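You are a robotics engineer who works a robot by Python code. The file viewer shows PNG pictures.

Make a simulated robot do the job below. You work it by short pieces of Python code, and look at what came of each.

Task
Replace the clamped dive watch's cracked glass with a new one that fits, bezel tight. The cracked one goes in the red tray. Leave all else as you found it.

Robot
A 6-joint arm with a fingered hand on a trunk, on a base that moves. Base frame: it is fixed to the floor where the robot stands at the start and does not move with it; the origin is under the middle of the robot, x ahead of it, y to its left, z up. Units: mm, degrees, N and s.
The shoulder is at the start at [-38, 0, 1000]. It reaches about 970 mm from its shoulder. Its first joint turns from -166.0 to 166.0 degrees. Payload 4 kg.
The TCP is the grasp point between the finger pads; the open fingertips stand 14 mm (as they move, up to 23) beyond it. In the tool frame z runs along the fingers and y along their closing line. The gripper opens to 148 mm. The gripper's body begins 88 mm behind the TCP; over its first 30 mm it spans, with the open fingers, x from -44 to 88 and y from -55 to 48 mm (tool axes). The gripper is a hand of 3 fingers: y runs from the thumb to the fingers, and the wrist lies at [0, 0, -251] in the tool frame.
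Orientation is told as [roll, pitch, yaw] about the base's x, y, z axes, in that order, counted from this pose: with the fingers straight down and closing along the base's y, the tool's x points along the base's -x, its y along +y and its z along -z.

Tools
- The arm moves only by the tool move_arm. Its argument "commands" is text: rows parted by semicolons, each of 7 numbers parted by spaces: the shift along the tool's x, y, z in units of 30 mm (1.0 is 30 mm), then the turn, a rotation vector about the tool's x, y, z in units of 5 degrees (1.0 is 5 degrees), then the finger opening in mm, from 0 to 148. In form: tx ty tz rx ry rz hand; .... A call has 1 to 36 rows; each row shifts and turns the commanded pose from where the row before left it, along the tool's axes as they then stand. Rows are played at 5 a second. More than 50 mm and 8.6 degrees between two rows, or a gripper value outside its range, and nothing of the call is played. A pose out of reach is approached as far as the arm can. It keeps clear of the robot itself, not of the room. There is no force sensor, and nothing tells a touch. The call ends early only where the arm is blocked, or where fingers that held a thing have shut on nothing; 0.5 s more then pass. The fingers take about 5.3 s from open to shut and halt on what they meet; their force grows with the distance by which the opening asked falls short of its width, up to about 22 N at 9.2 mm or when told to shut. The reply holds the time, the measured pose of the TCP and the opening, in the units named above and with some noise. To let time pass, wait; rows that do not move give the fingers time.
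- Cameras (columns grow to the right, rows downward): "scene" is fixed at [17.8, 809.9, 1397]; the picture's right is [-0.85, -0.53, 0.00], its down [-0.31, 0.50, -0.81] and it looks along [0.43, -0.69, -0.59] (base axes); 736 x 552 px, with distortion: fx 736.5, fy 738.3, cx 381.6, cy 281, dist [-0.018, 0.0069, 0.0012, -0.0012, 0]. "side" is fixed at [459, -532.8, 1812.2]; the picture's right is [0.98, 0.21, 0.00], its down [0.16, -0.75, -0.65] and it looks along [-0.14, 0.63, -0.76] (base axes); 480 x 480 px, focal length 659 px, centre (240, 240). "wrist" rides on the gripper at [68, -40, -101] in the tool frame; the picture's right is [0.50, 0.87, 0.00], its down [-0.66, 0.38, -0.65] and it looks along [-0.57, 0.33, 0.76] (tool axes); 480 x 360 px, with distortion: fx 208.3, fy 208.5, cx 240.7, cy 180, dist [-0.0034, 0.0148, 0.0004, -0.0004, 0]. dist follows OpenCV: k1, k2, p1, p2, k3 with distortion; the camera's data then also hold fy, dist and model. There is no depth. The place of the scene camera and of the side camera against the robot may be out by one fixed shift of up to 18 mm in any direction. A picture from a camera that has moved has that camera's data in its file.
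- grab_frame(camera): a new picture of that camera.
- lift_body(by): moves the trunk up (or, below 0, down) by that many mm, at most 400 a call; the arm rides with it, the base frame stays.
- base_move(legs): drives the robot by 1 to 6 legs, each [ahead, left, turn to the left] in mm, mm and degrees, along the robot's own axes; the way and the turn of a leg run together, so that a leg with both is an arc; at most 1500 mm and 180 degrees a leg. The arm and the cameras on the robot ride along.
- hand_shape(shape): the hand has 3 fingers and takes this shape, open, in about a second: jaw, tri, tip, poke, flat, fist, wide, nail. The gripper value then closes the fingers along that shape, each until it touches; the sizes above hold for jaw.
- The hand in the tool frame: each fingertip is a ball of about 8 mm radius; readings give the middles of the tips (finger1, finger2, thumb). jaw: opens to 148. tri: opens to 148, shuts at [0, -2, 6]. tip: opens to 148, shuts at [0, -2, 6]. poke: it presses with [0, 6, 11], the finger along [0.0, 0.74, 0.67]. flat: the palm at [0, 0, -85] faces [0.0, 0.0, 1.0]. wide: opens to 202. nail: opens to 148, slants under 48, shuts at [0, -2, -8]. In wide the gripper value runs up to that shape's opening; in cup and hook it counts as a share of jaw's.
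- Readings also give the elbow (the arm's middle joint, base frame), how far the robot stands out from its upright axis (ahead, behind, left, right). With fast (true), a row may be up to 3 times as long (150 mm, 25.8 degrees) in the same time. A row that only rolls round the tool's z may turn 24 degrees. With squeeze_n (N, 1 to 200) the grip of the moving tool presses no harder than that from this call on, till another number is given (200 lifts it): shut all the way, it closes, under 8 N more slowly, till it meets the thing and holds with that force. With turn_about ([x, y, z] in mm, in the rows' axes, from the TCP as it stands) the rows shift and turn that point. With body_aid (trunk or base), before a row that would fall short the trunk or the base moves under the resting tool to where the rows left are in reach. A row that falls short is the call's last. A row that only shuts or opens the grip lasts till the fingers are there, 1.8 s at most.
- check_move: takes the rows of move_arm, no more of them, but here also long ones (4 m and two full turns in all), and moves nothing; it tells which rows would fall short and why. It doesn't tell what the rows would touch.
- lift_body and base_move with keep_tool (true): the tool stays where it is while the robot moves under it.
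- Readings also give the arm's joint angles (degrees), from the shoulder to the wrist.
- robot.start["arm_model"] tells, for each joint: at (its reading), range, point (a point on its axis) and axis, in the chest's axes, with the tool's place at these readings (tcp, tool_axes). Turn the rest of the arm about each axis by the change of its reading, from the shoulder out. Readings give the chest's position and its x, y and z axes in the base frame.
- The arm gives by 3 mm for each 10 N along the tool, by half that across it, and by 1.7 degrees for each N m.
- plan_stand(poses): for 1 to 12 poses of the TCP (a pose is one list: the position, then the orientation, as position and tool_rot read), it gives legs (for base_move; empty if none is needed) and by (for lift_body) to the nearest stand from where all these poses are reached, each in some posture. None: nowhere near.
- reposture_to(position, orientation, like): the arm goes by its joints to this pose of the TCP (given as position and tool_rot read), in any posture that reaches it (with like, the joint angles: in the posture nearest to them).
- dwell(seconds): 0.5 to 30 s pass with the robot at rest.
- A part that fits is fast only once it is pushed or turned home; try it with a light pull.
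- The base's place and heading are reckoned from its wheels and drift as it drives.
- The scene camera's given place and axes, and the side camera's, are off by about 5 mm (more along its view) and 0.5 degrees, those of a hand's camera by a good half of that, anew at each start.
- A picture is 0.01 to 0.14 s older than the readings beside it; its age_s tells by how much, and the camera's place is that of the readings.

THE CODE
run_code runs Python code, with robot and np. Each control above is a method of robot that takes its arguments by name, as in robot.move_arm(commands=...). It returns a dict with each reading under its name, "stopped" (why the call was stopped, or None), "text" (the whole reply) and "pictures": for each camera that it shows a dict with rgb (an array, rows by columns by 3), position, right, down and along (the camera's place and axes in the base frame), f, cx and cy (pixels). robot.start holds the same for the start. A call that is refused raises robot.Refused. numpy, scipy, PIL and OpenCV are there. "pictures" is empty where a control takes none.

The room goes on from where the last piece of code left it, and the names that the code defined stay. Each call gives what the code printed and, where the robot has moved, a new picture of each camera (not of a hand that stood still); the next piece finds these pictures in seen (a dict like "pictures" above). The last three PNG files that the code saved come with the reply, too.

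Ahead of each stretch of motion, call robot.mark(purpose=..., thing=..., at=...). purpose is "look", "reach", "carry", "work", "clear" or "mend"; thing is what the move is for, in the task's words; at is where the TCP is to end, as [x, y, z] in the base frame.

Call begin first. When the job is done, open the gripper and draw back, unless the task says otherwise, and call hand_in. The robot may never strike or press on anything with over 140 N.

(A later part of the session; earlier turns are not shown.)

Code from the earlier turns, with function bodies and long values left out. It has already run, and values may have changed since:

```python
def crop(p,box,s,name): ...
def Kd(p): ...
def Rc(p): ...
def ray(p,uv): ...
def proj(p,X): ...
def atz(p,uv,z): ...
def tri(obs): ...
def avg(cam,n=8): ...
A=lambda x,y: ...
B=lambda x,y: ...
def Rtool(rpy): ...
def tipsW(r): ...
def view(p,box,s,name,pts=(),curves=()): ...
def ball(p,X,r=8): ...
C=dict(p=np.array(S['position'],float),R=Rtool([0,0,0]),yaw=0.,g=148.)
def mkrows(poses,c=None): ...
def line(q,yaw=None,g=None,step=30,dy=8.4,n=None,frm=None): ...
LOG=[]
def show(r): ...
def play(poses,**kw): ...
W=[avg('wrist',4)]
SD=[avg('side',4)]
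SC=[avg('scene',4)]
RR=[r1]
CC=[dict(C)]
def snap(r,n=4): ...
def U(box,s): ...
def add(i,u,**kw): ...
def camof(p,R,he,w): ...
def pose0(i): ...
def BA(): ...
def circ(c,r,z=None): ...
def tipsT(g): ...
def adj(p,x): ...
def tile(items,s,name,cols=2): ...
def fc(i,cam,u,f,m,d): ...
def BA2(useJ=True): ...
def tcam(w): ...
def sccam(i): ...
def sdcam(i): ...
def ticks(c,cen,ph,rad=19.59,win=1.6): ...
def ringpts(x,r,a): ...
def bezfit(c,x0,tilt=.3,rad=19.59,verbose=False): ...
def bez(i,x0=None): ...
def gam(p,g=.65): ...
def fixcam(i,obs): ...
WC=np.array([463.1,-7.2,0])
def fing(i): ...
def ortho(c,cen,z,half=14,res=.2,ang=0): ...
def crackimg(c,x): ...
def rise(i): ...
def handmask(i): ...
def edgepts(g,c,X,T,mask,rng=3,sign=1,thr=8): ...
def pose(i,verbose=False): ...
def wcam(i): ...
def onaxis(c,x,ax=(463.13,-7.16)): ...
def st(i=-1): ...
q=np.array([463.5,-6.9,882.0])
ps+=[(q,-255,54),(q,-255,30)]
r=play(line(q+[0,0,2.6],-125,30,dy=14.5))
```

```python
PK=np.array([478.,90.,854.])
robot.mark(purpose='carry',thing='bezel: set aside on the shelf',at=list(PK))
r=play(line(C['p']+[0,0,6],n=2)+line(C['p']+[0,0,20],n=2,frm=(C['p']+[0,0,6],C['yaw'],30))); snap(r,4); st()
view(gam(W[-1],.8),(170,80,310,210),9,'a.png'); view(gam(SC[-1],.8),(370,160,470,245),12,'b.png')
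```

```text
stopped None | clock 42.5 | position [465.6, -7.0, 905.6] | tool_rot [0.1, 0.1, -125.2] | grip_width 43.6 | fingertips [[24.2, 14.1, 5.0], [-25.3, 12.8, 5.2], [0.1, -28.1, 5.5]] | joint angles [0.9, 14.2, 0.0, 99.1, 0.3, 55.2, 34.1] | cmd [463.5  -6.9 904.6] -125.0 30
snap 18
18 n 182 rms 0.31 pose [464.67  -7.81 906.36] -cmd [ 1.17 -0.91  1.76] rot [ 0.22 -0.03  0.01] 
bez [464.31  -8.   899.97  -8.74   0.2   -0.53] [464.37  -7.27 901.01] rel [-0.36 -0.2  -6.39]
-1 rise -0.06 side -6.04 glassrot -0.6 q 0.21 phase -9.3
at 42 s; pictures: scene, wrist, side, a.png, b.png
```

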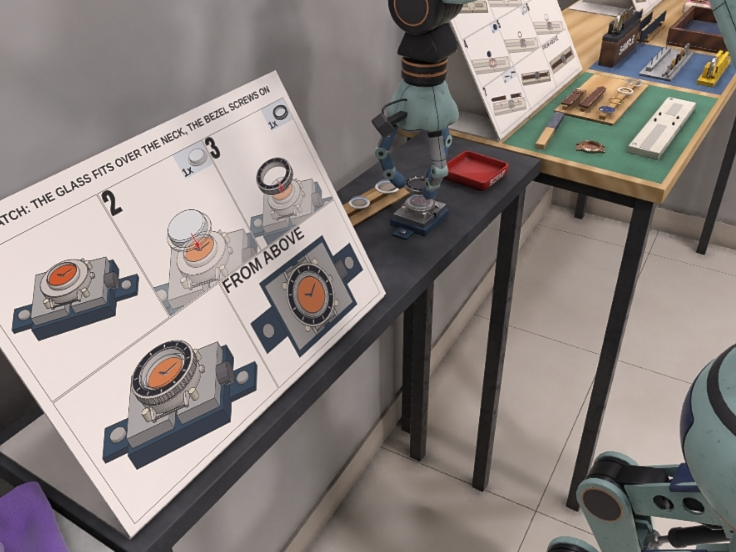

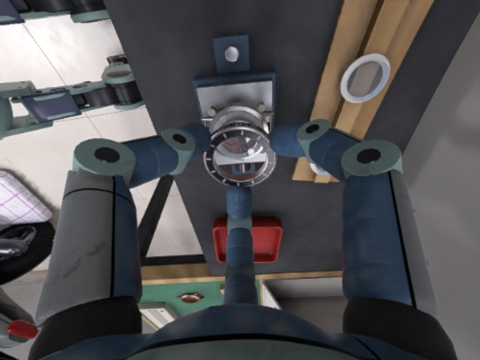

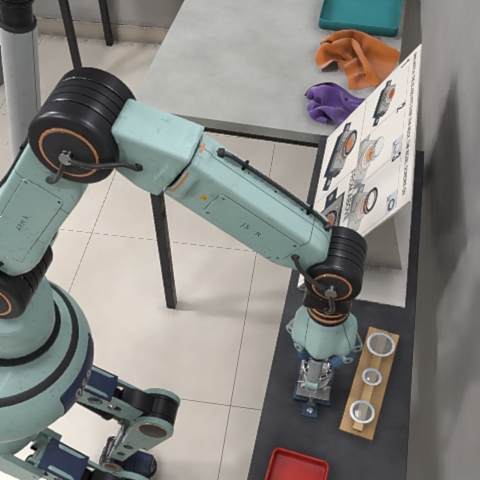

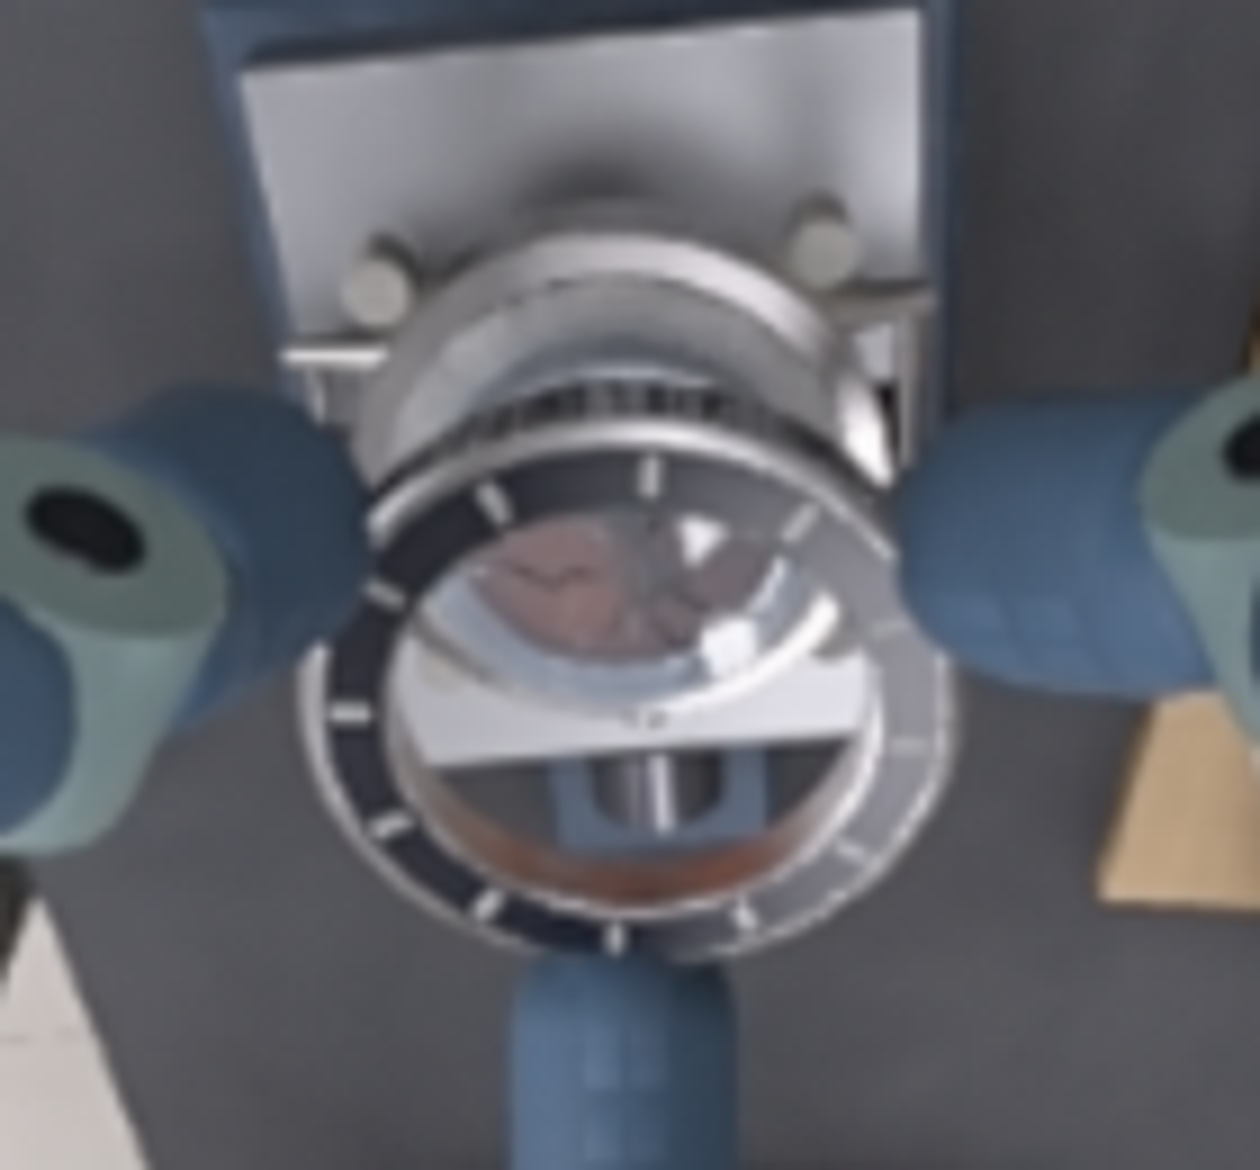

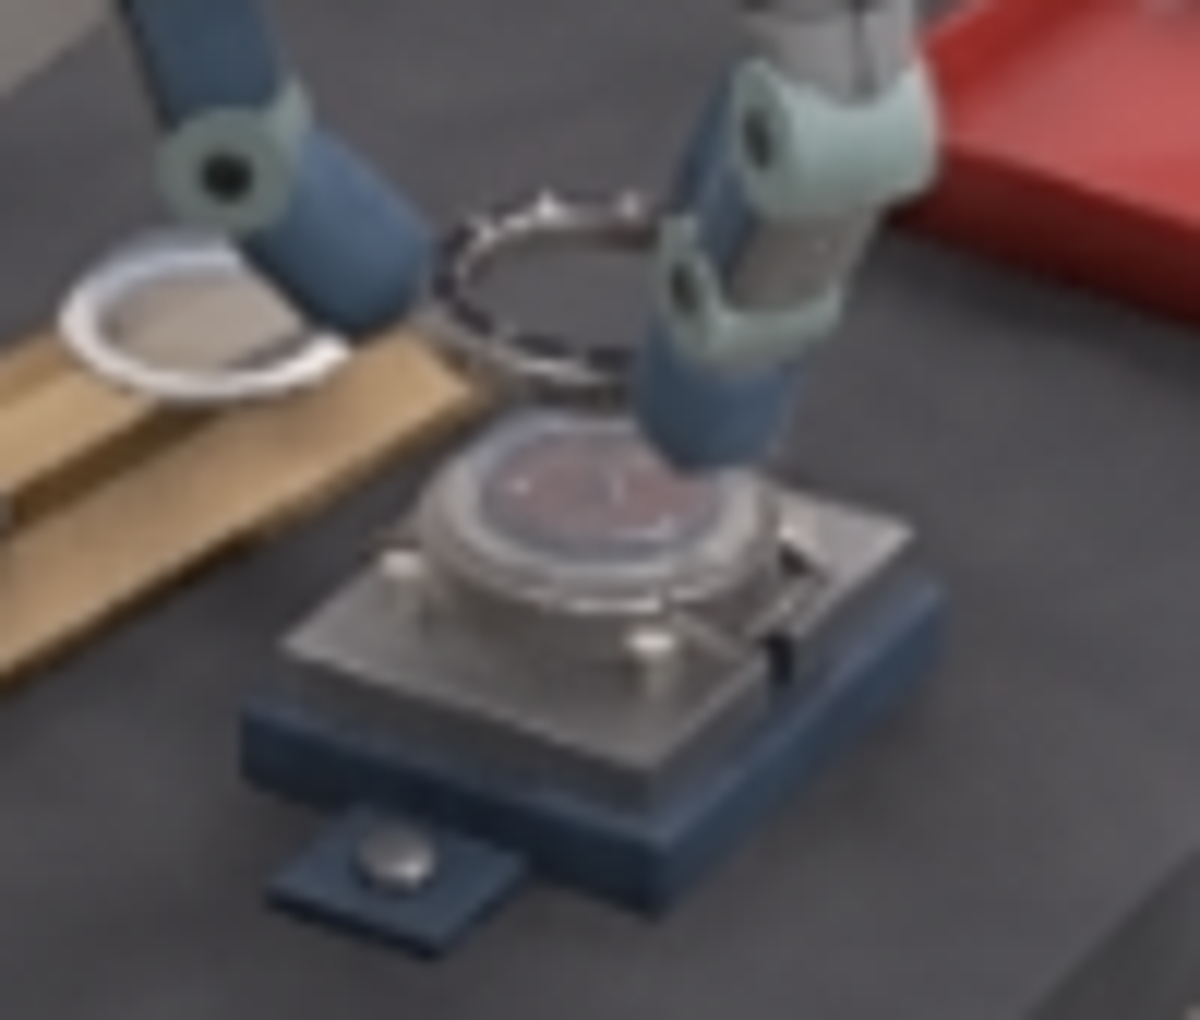

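```python
from scipy.interpolate import PchipInterpolator
def path(wps,ns):
    # smooth rows through waypoints (x,y,z,yaw,grip); ns rows for each stretch
    Y=np.array([np.r_[C['p'],C['yaw']]]+[w[:4] for w in wps],float); t=np.r_[0,np.cumsum(ns)]; f=PchipInterpolator(t,Y)
    return [(f(k)[:3],float(f(k)[3]),wps[int(np.searchsorted(t,k))-1][4]) for k in range(1,t[-1]+1)]
ps=path([[470,45,903,-92,30],[477,87,880,-64,30],[478,90,862,-60,30],[478,90,853.5,-60,30]],[4,4,2,3])
print(np.diff([-125]+[p[1] for p in ps]))
yy=np.r_[np.linspace(-125,-60,10)[1:],[-60]*4]; ps=[(p[0],y,p[2]) for p,y in zip(ps,yy)]
r=play(ps); snap(r,6); st()
view(gam(W[-1],.8),(150,70,330,230),7,'a.png'); view(gam(SC[-1],.7),(330,170,460,290),10,'b.png'); view(gam(SD[-1],.8),(270,290,410,440),8,'c.png')
```

```text
[8.73 8.42 8.1  7.75 8.09 8.24 7.08 4.6  2.73 1.27 0.   0.   0.  ]
stopped None | clock 45.2 | position [478.0, 90.2, 854.1] | tool_rot [0.2, 0.1, -60.0] | grip_width 43.0 | fingertips [[24.2, 14.1, 5.0], [-25.4, 13.8, 4.6], [0.1, -28.1, 5.5]] | joint angles [-10.4, 21.2, 0.0, 97.3, -2.5, 50.3, -18.2] | cmd [478.   90.  853.5] -60.0 30
snap 19
19 n 180 rms 0.31 pose [477.63  89.9  854.13] -cmd [-0.37 -0.1   0.63] rot [ 0.1  -0.08 -0.02] 
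bez [477.62  89.63 847.57  -3.46   0.45  -0.44] [508.63  71.74 797.33] rel [-0.01 -0.27 -6.55]
no rise 'NoneType' object is not subscriptable
at 45 s; pictures: scene, wrist, side, a.png, b.png, c.png
```

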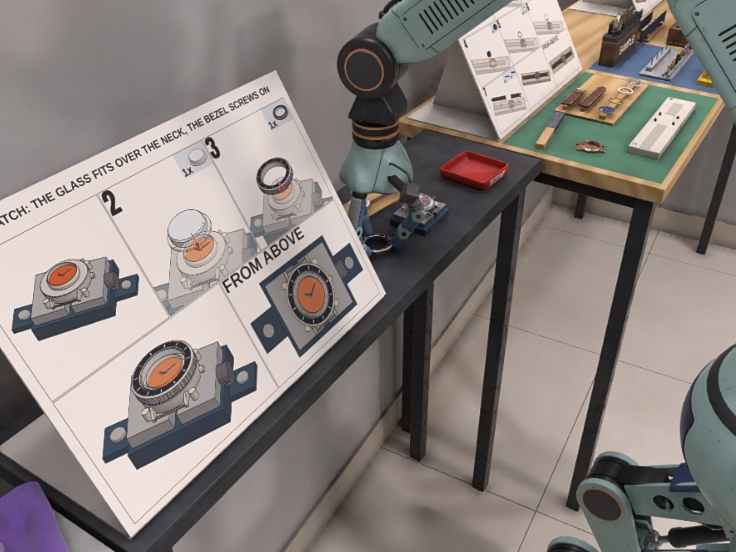

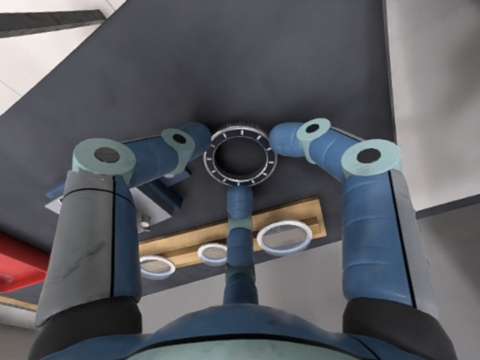

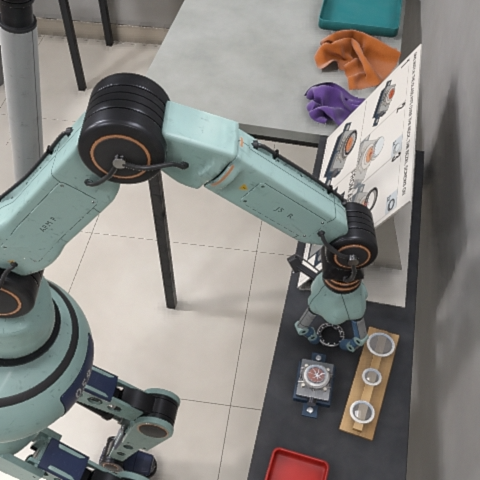

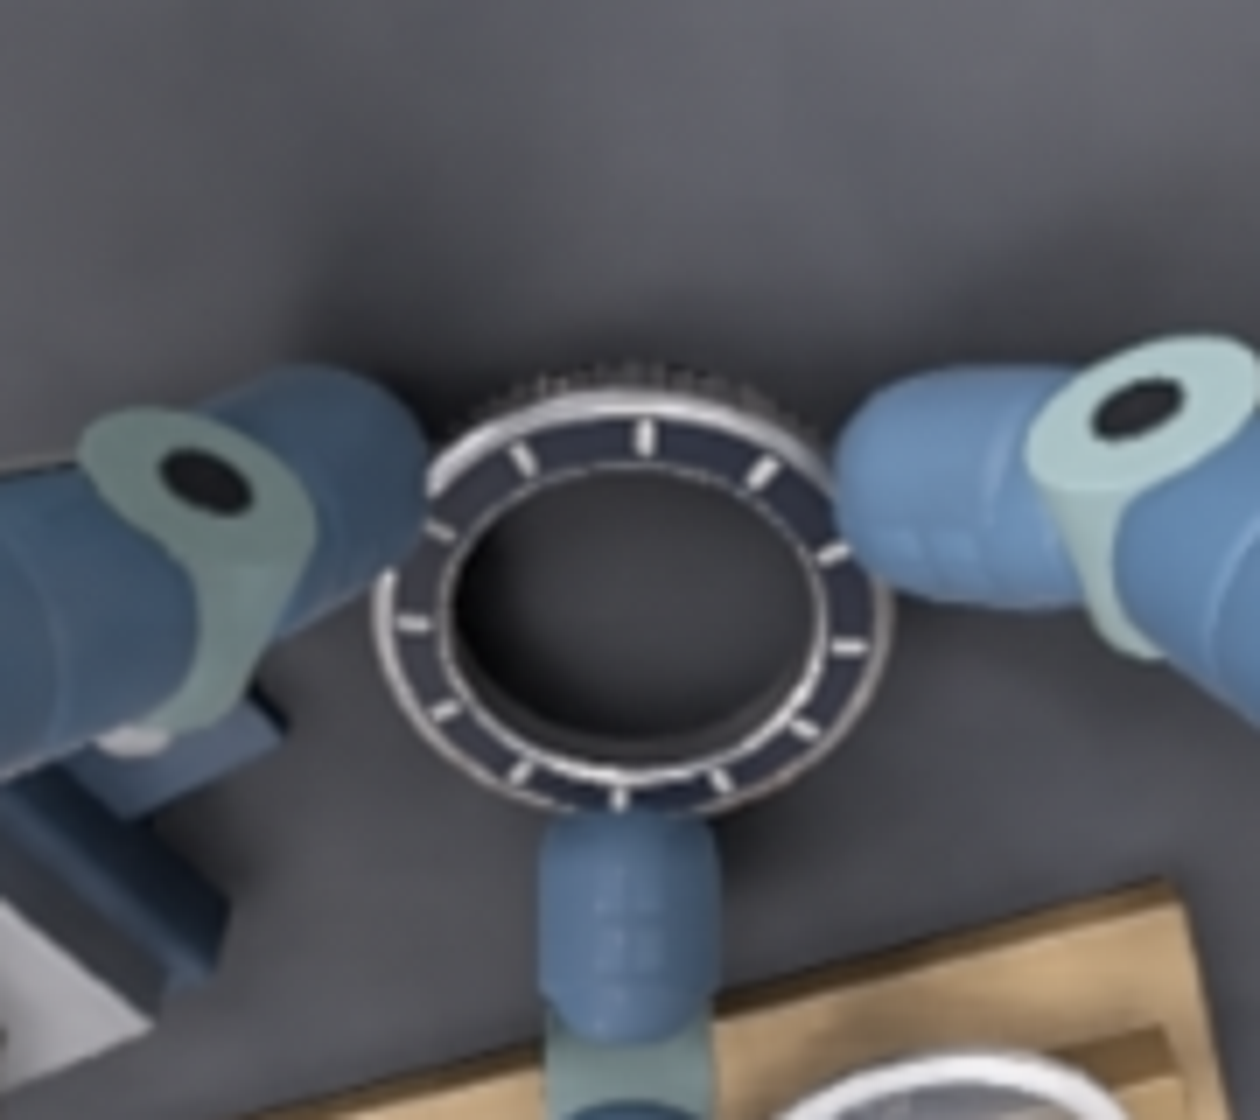

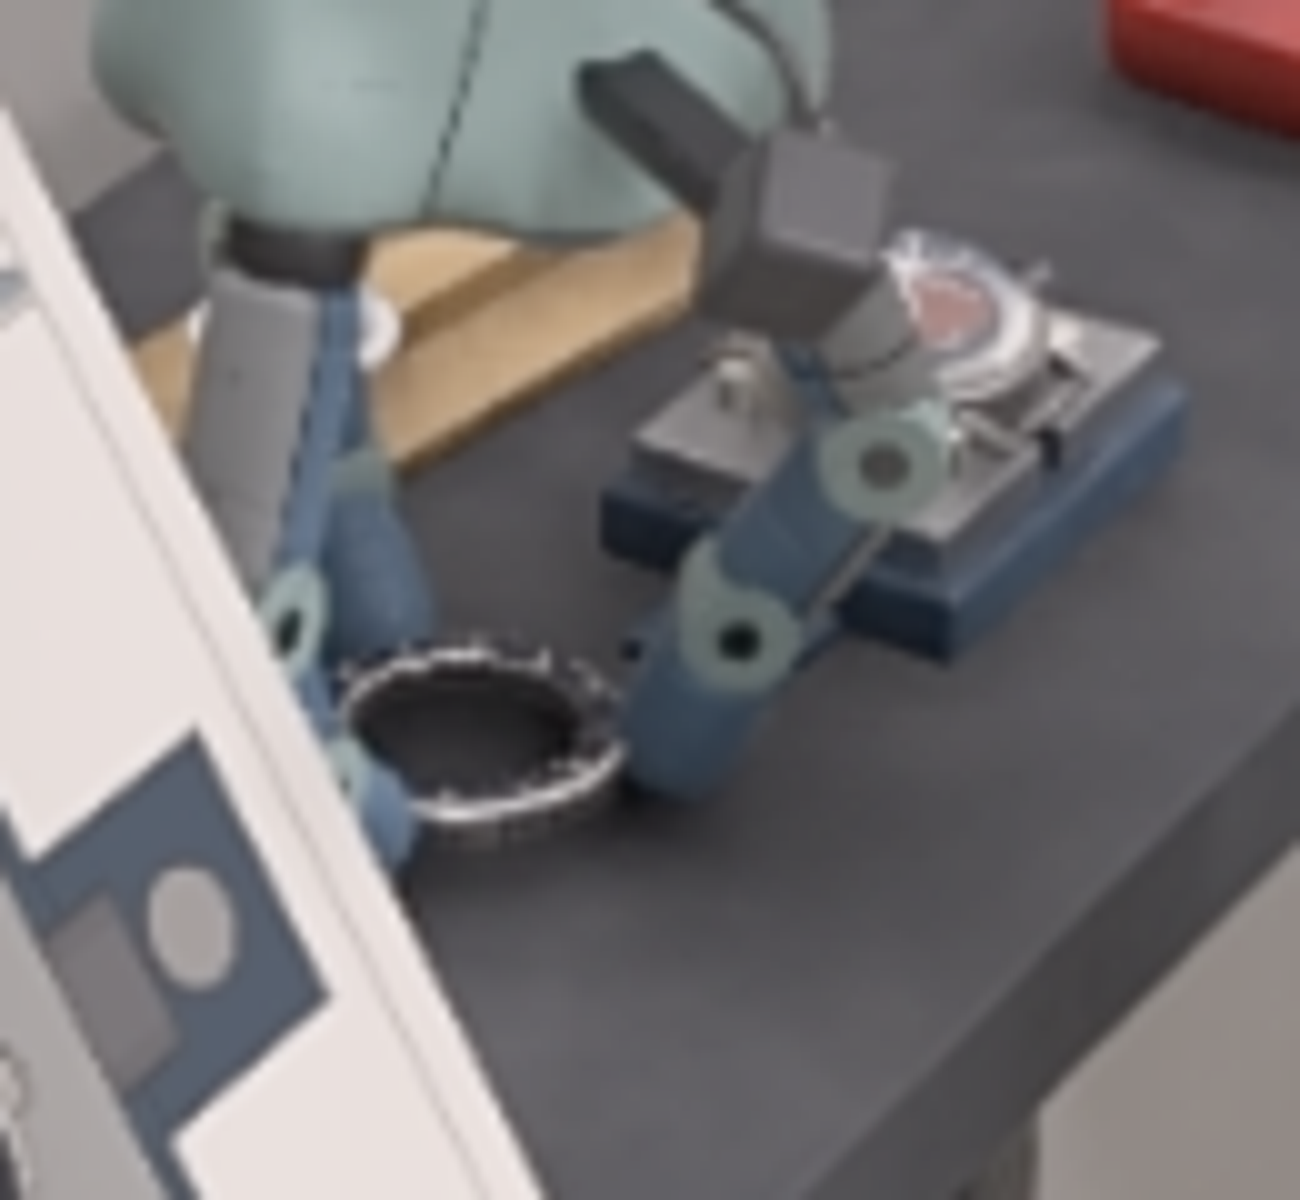

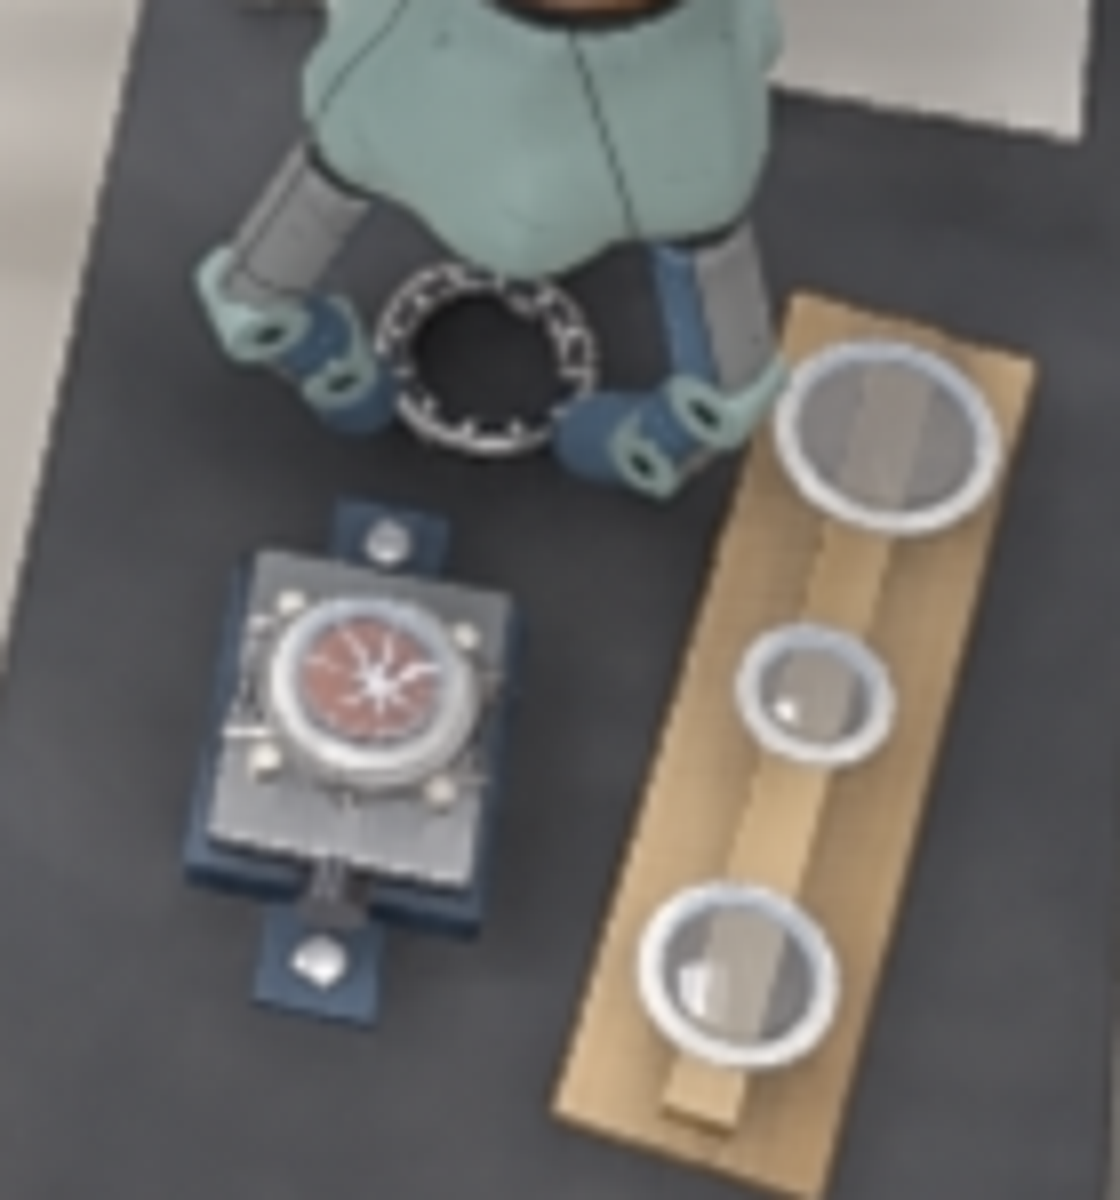

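```python
r=play(line(C['p']+[0,0,-2.2],n=2)); snap(r,2); st()
robot.mark(purpose='clear',thing='bezel',at=[478,90,885])
r=play([(C['p'],C['yaw'],56)]); snap(r,4); xb=st()
view(gam(W[-1],.8),(150,70,330,230),7,'a.png')
```

```text
stopped None | clock 45.8 | position [477.9, 90.1, 853.8] | tool_rot [0.1, 0.0, -60.0] | grip_width 43.1 | fingertips [[24.2, 14.1, 5.0], [-25.4, 13.8, 4.6], [0.0, -29.2, 5.6]] | joint angles [-10.5, 21.3, 0.0, 97.2, -2.6, 50.4, -18.1] | cmd [478.   90.  851.3] -60.0 30
snap 20
20 n 180 rms 0.33 pose [477.64  89.74 853.83] -cmd [-0.36 -0.26  2.53] rot [ 0.06  0.02 -0.05] 
bez [477.59  89.59 847.5   -3.4    0.38  -0.06] [508.68  71.61 797.02] rel [-0.04 -0.15 -6.34]
no rise 'NoneType' object is not subscriptable
stopped None | clock 47.1 | position [478.2, 90.1, 853.9] | tool_rot [0.3, 0.0, -60.0] | grip_width 60.2 | fingertips [[31.6, 18.5, 4.6], [-31.5, 18.2, 5.7], [0.2, -37.3, 6.3]] | joint angles [-10.4, 21.2, 0.0, 97.3, -2.5, 50.2, -18.2] | cmd [478.   90.  851.3] -60.0 56
snap 21
21 n 189 rms 0.32 pose [477.91  89.8  853.85] -cmd [-0.09 -0.2   2.55] rot [ 0.09 -0.16 -0.06] 
bez [478.17  89.5  844.04  -3.89  -0.03   0.06] [508.63  72.   793.53] rel [ 0.26 -0.3  -9.81]
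no rise 'NoneType' object is not subscriptable
at 47 s; pictures: scene, wrist, side, a.png
```

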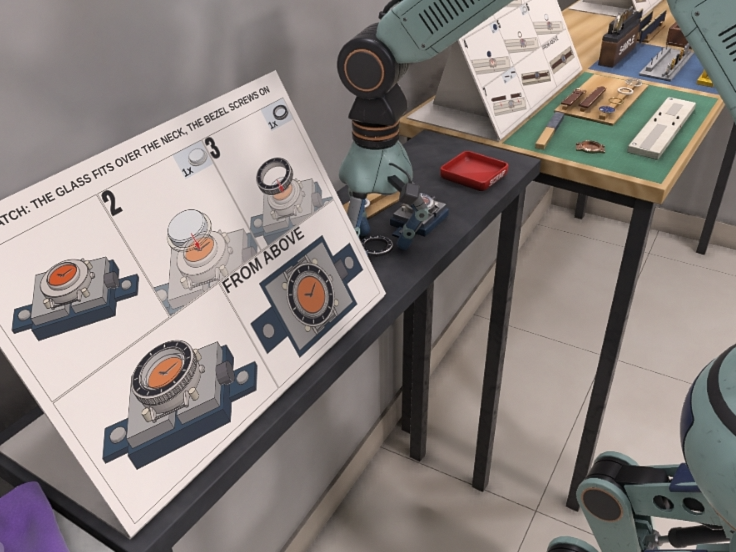

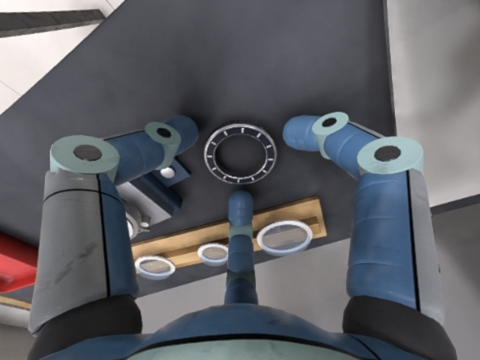

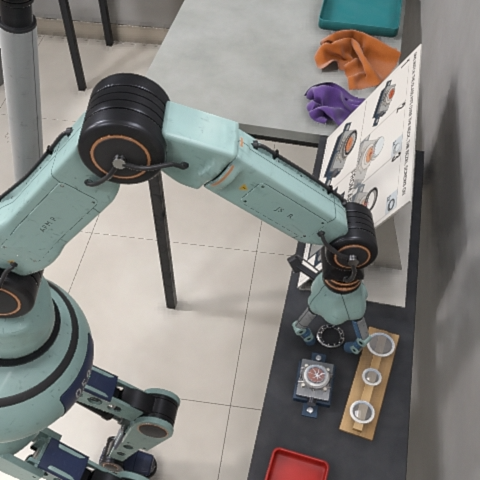

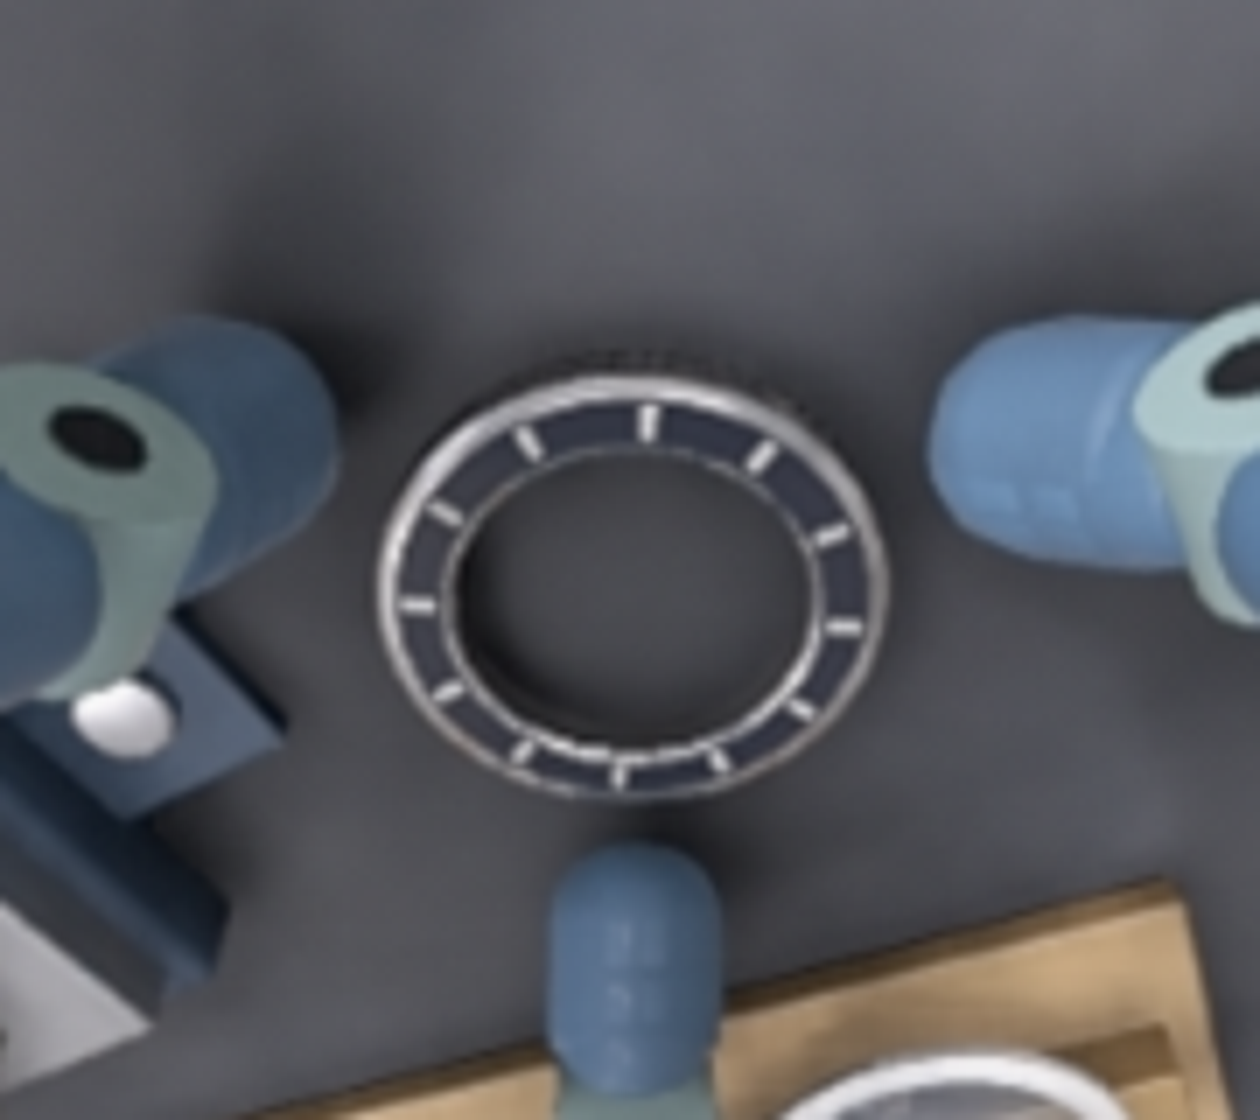

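```python
BZP=xb[:3].copy()
def yawed(ps,y0,y1,a,b):
    return [(p[0],float(y0+(y1-y0)*np.clip((k+1-a)/(b-a),0,1)),p[2]) for k,p in enumerate(ps)]
robot.mark(purpose='reach',thing='cracked glass',at=[463.1,-7.2,885])
ps=path([[478,90,868,0,56],[476,76,897,0,56],[466,12,907,0,48],[463.5,-6.9,897,0,48]],[2,2,3,3])
r=play(yawed(ps,-60,-90,3,9)); snap(r,6); pose(-1,True)
c=gam(wcam(-1),.9); view(c,(190,90,290,180),13,'a.png')
view(c,(190,90,290,180),13,'b.png',[],[circ(WC,19.5,869),circ(WC,16.5,875),circ(WC,22,867.5)])
view(gam(SC[-1],.8),(350,160,470,245),12,'c.png')
```

```text
stopped stopped in row 2: the held thing left the tool; the commanded pose is now the measured one | clock 47.8 | position [480.0, 88.7, 864.9] | tool_rot [0.2, 0.1, -60.0] | grip_width 56.9 | fingertips [[31.9, 18.6, 6.3], [-30.9, 18.6, 5.5], [0.0, -36.6, 6.2]] | joint angles [-10.4, 20.3, 0.0, 96.9, -2.4, 51.5, -18.3] | cmd [463.5  -6.9 897. ] -90.0 48
clock: 47.8
position: [480.0, 88.7, 864.9]
tool_rot: [0.2, 0.1, -60.0]
grip_width: 56.9
shape: jaw
fingertips: [[31.9, 18.6, 6.3], [-30.9, 18.6, 5.5], [0.0, -36.6, 6.2]]
joint angles: [-10.4, 20.3, 0.0, 96.9, -2.4, 51.5, -18.3]
elbow: [190.4, 30.0, 1300.4]
joints allow a turn about the tool's z of: [190.0, -150.0]
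trunk travel left (down, up): [-149.0, 168.0]
robot x, y, heading: [0.9, 1.7, -0.1]
stands out: [545.0, 316.0, 357.0, 260.0]
chest position: [-67.1, -0.1, 1005.4]
chest axes: [[0.9806, 0.0, -0.1963], [0.0, 1.0, 0.0], [0.1963, 0.0, 0.9806]]
stopped in row 2: the held thing left the tool; the commanded pose is now the measured one
snap 22
22 n 47 rms 0.71 pose [473.05  82.3  865.41] -cmd [  9.55  89.2  -31.59] rot [-0.18 -0.21 20.32]
at 48 s; pictures: scene, wrist, side, a.png, b.png, c.png
```

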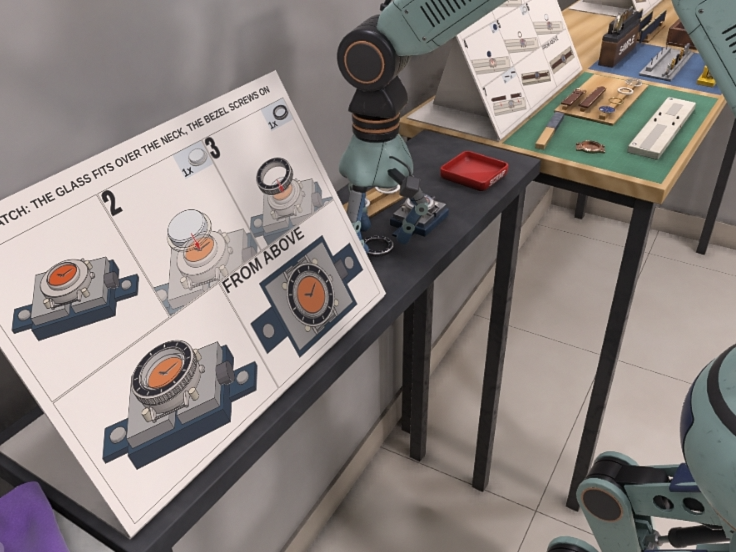

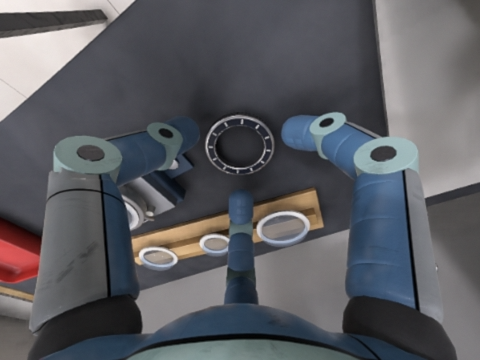

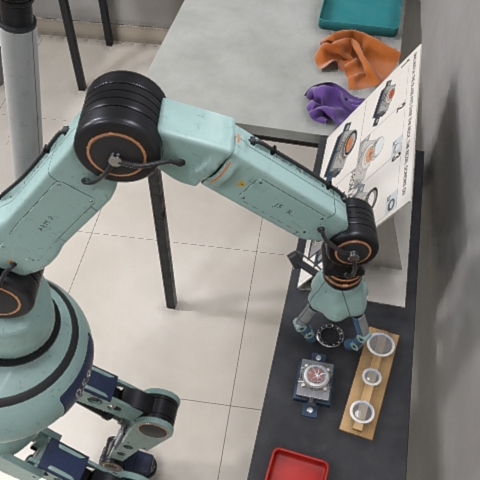

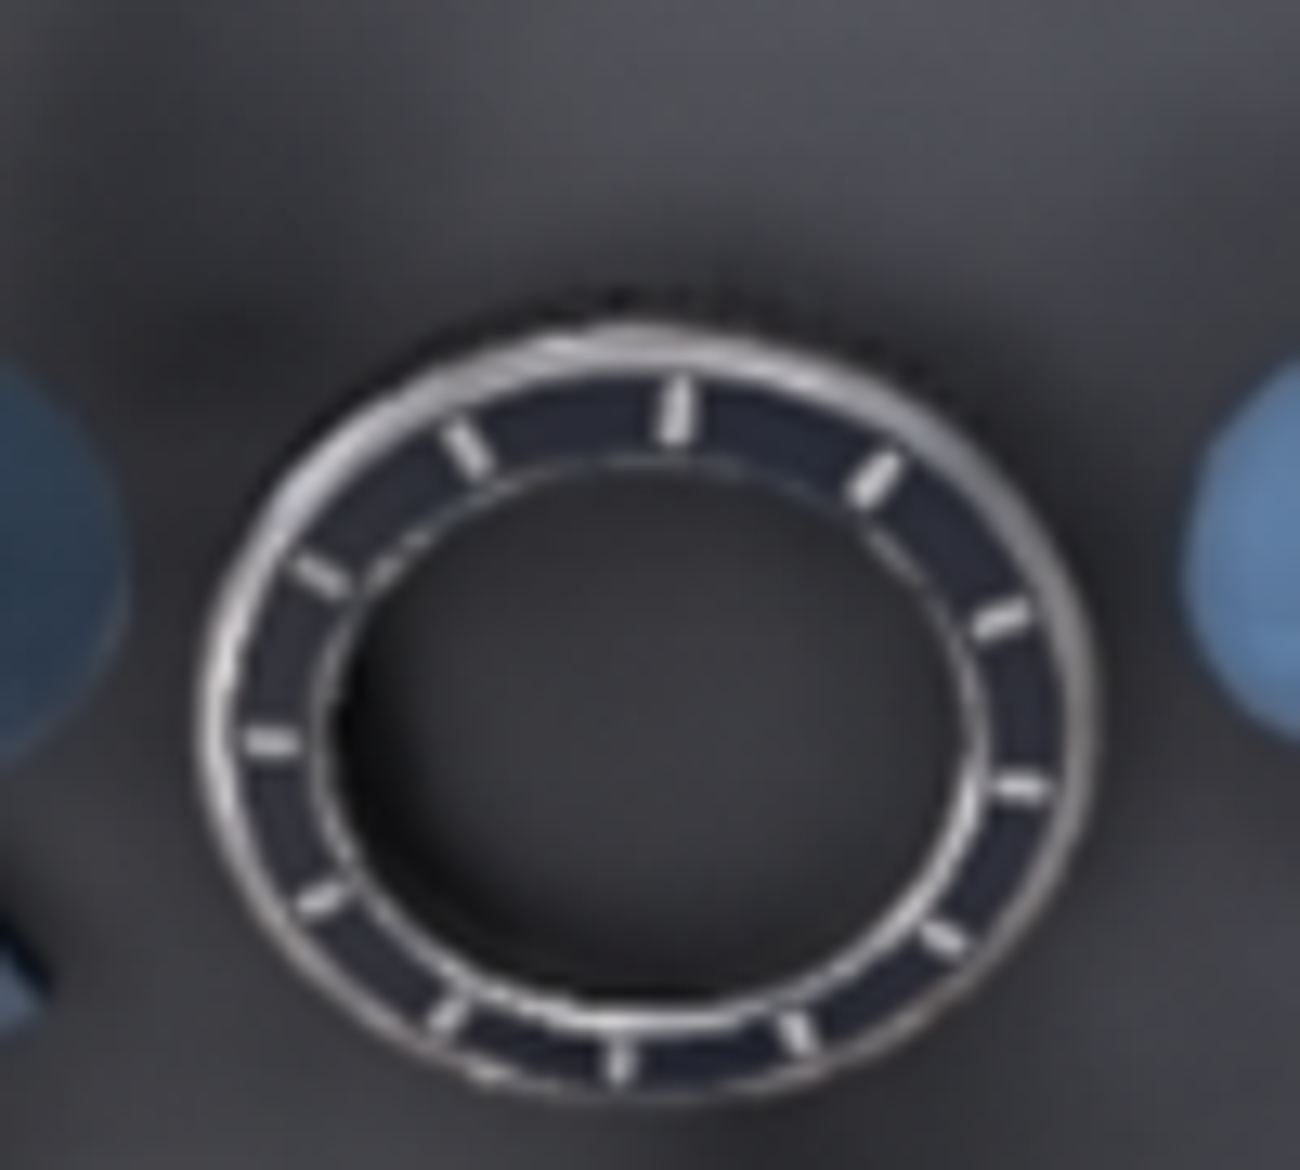

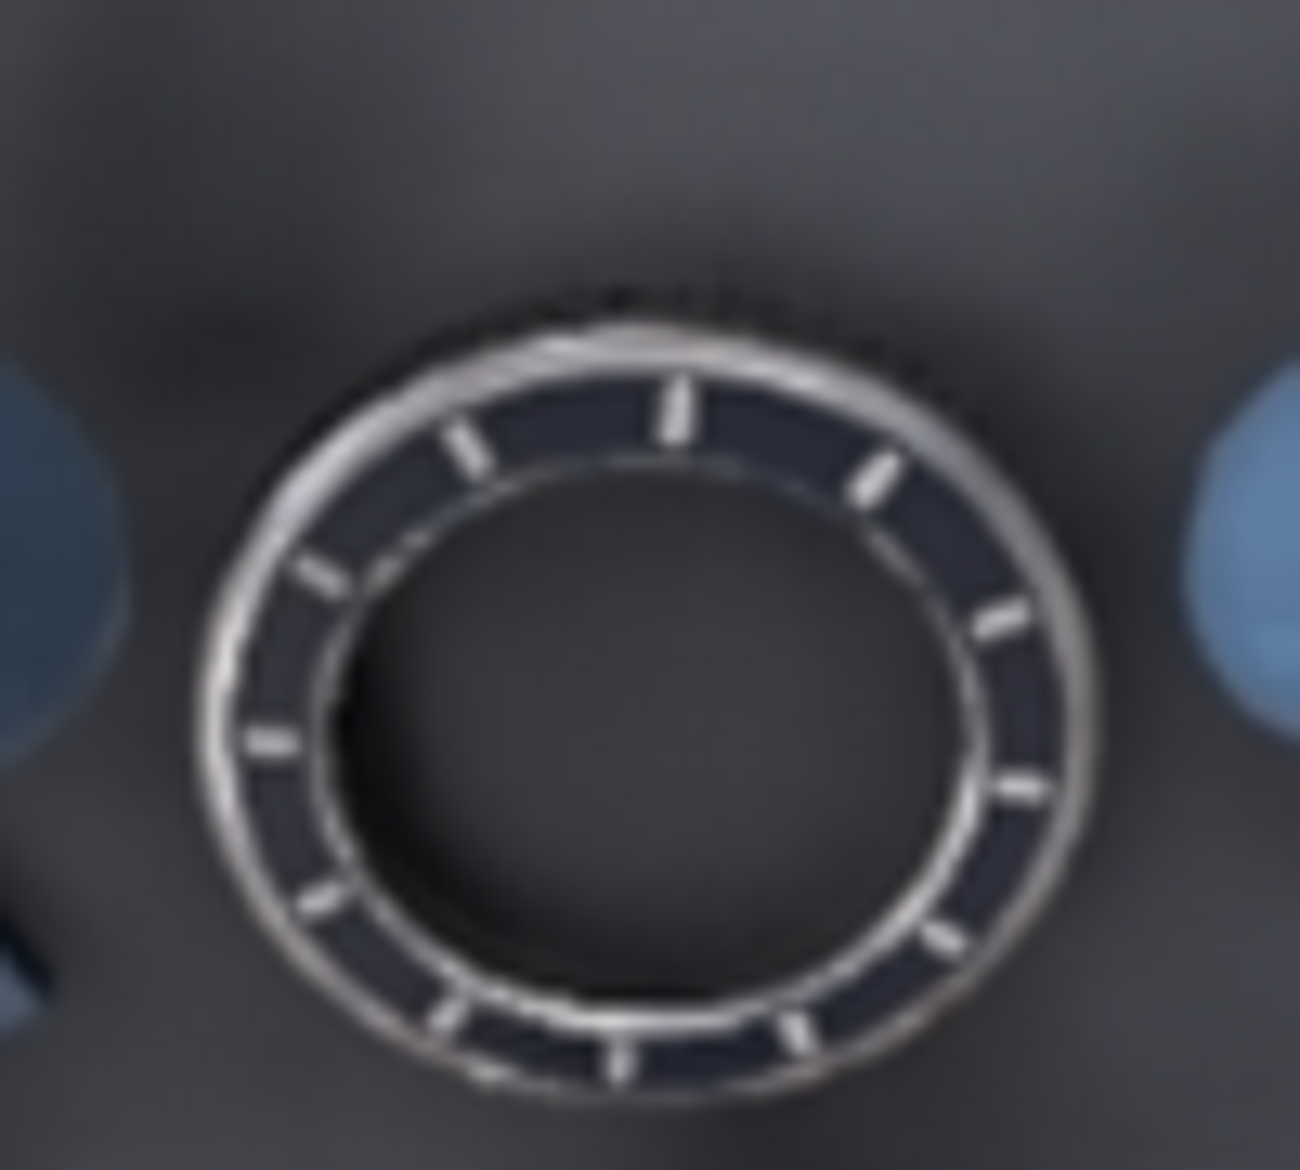

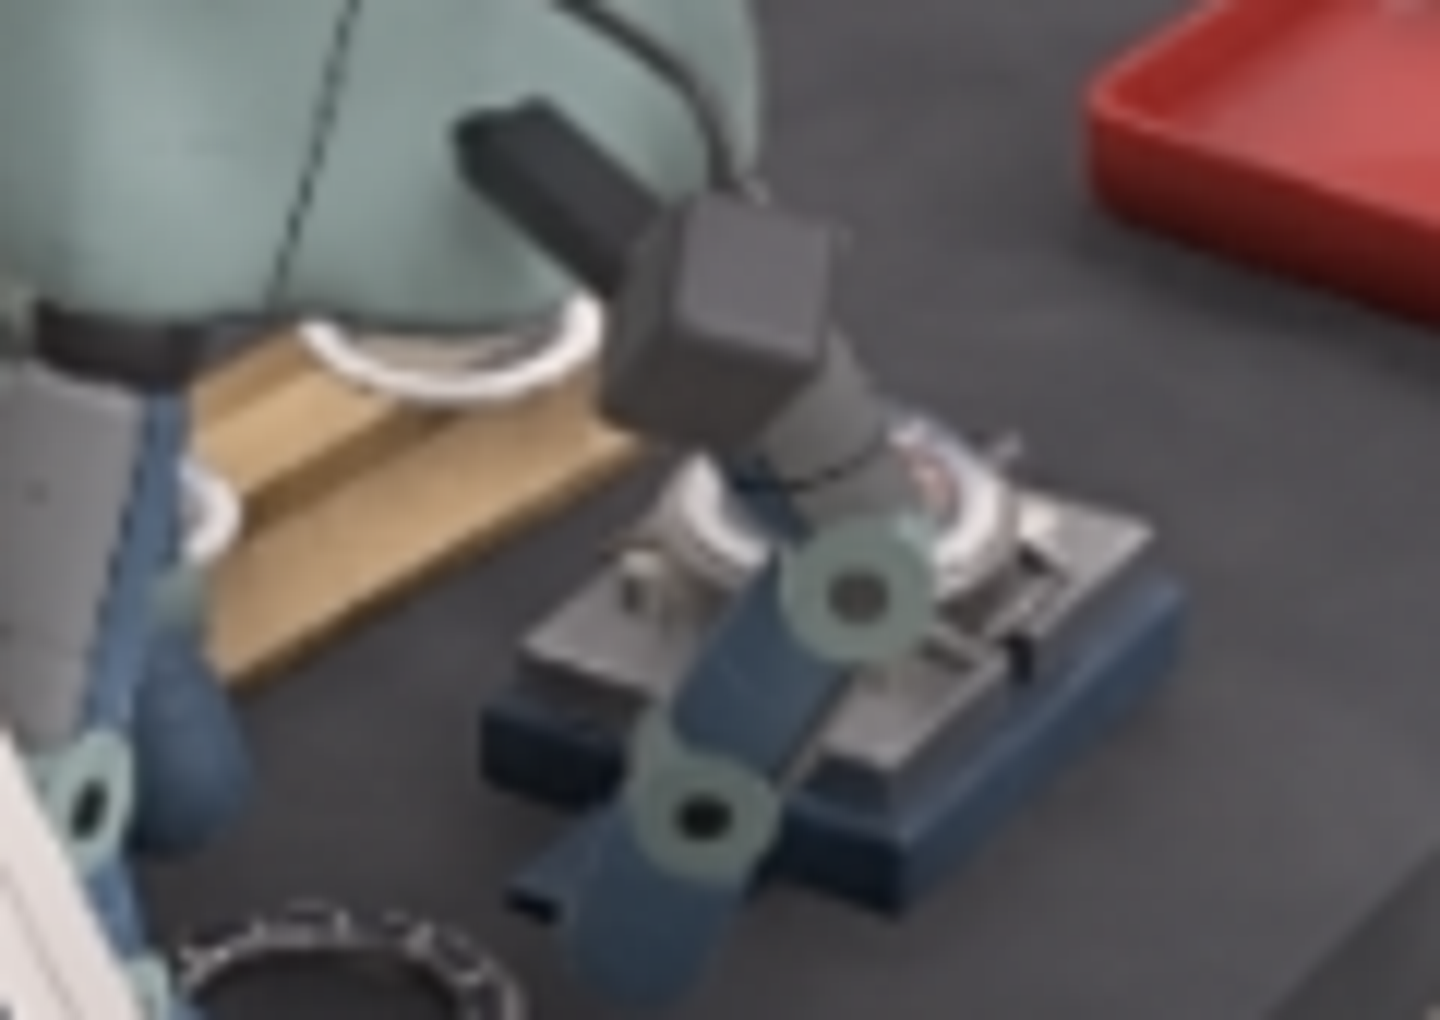

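```python
def resync(r,yawnear):
    y=r['tool_rot'][2]; y+=360*round((yawnear-y)/360)
    C.update(p=np.array(r['position'],float),yaw=y,R=Rtool([r['tool_rot'][0]*.5,r['tool_rot'][1]*.5,y]))
def play(poses,**kw):
    y0=C['yaw']; r=robot.move_arm(commands=mkrows(poses),**kw)
    q,y,g=poses[-1]; C.update(p=np.array(q,float),yaw=y,g=g,R=Rtool([0,0,y]))
    if r.get('stopped'): resync(r,-90-r['joint angles'][0]-r['joint angles'][6])
    LOG.append((dict(C),r)); show(r); return r
resync(RR[-1],-60); CC[-1]=dict(C); C['p']=pose(-1,True)[0].copy()
ps=path([[477,78,897,0,56],[466,12,907,0,48],[463.2,-7.1,897,0,48]],[3,3,3])
r=play(yawed(ps,-60,-90,2,8)); snap(r,6); pose(-1,True)
c=gam(wcam(-1),.9); view(c,(190,90,290,180),13,'a.png')
view(c,(190,90,290,180),13,'b.png',[],[circ(WC,19.5,869),circ(WC,16.5,875),circ(WC,22,867.5)])
view(gam(SC[-1],.8),(350,160,470,265),11,'c.png')
```

```text
22 n 181 rms 0.33 pose [477.87  89.42 863.54] -cmd [-2.13  0.72 -1.36] rot [0.1  0.01 0.05] stopped None | clock 50.0 | position [463.6, -7.0, 897.6] | tool_rot [0.2, -0.1, -90.1] | grip_width 47.0 | fingertips [[26.8, 16.4, 6.6], [-26.5, 16.1, 5.7], [-0.3, -32.4, 5.8]] | joint angles [0.9, 14.6, 0.0, 100.0, 0.2, 53.9, -0.9] | cmd [463.2  -7.1 897. ] -90.0 48
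snap 23
23 n 209 rms 0.37 pose [462.35  -8.75 897.98] -cmd [-0.85 -1.65  0.98] rot [ 0.26 -0.19  0.12]
at 50 s; pictures: scene, wrist, side, a.png, b.png, c.png
```

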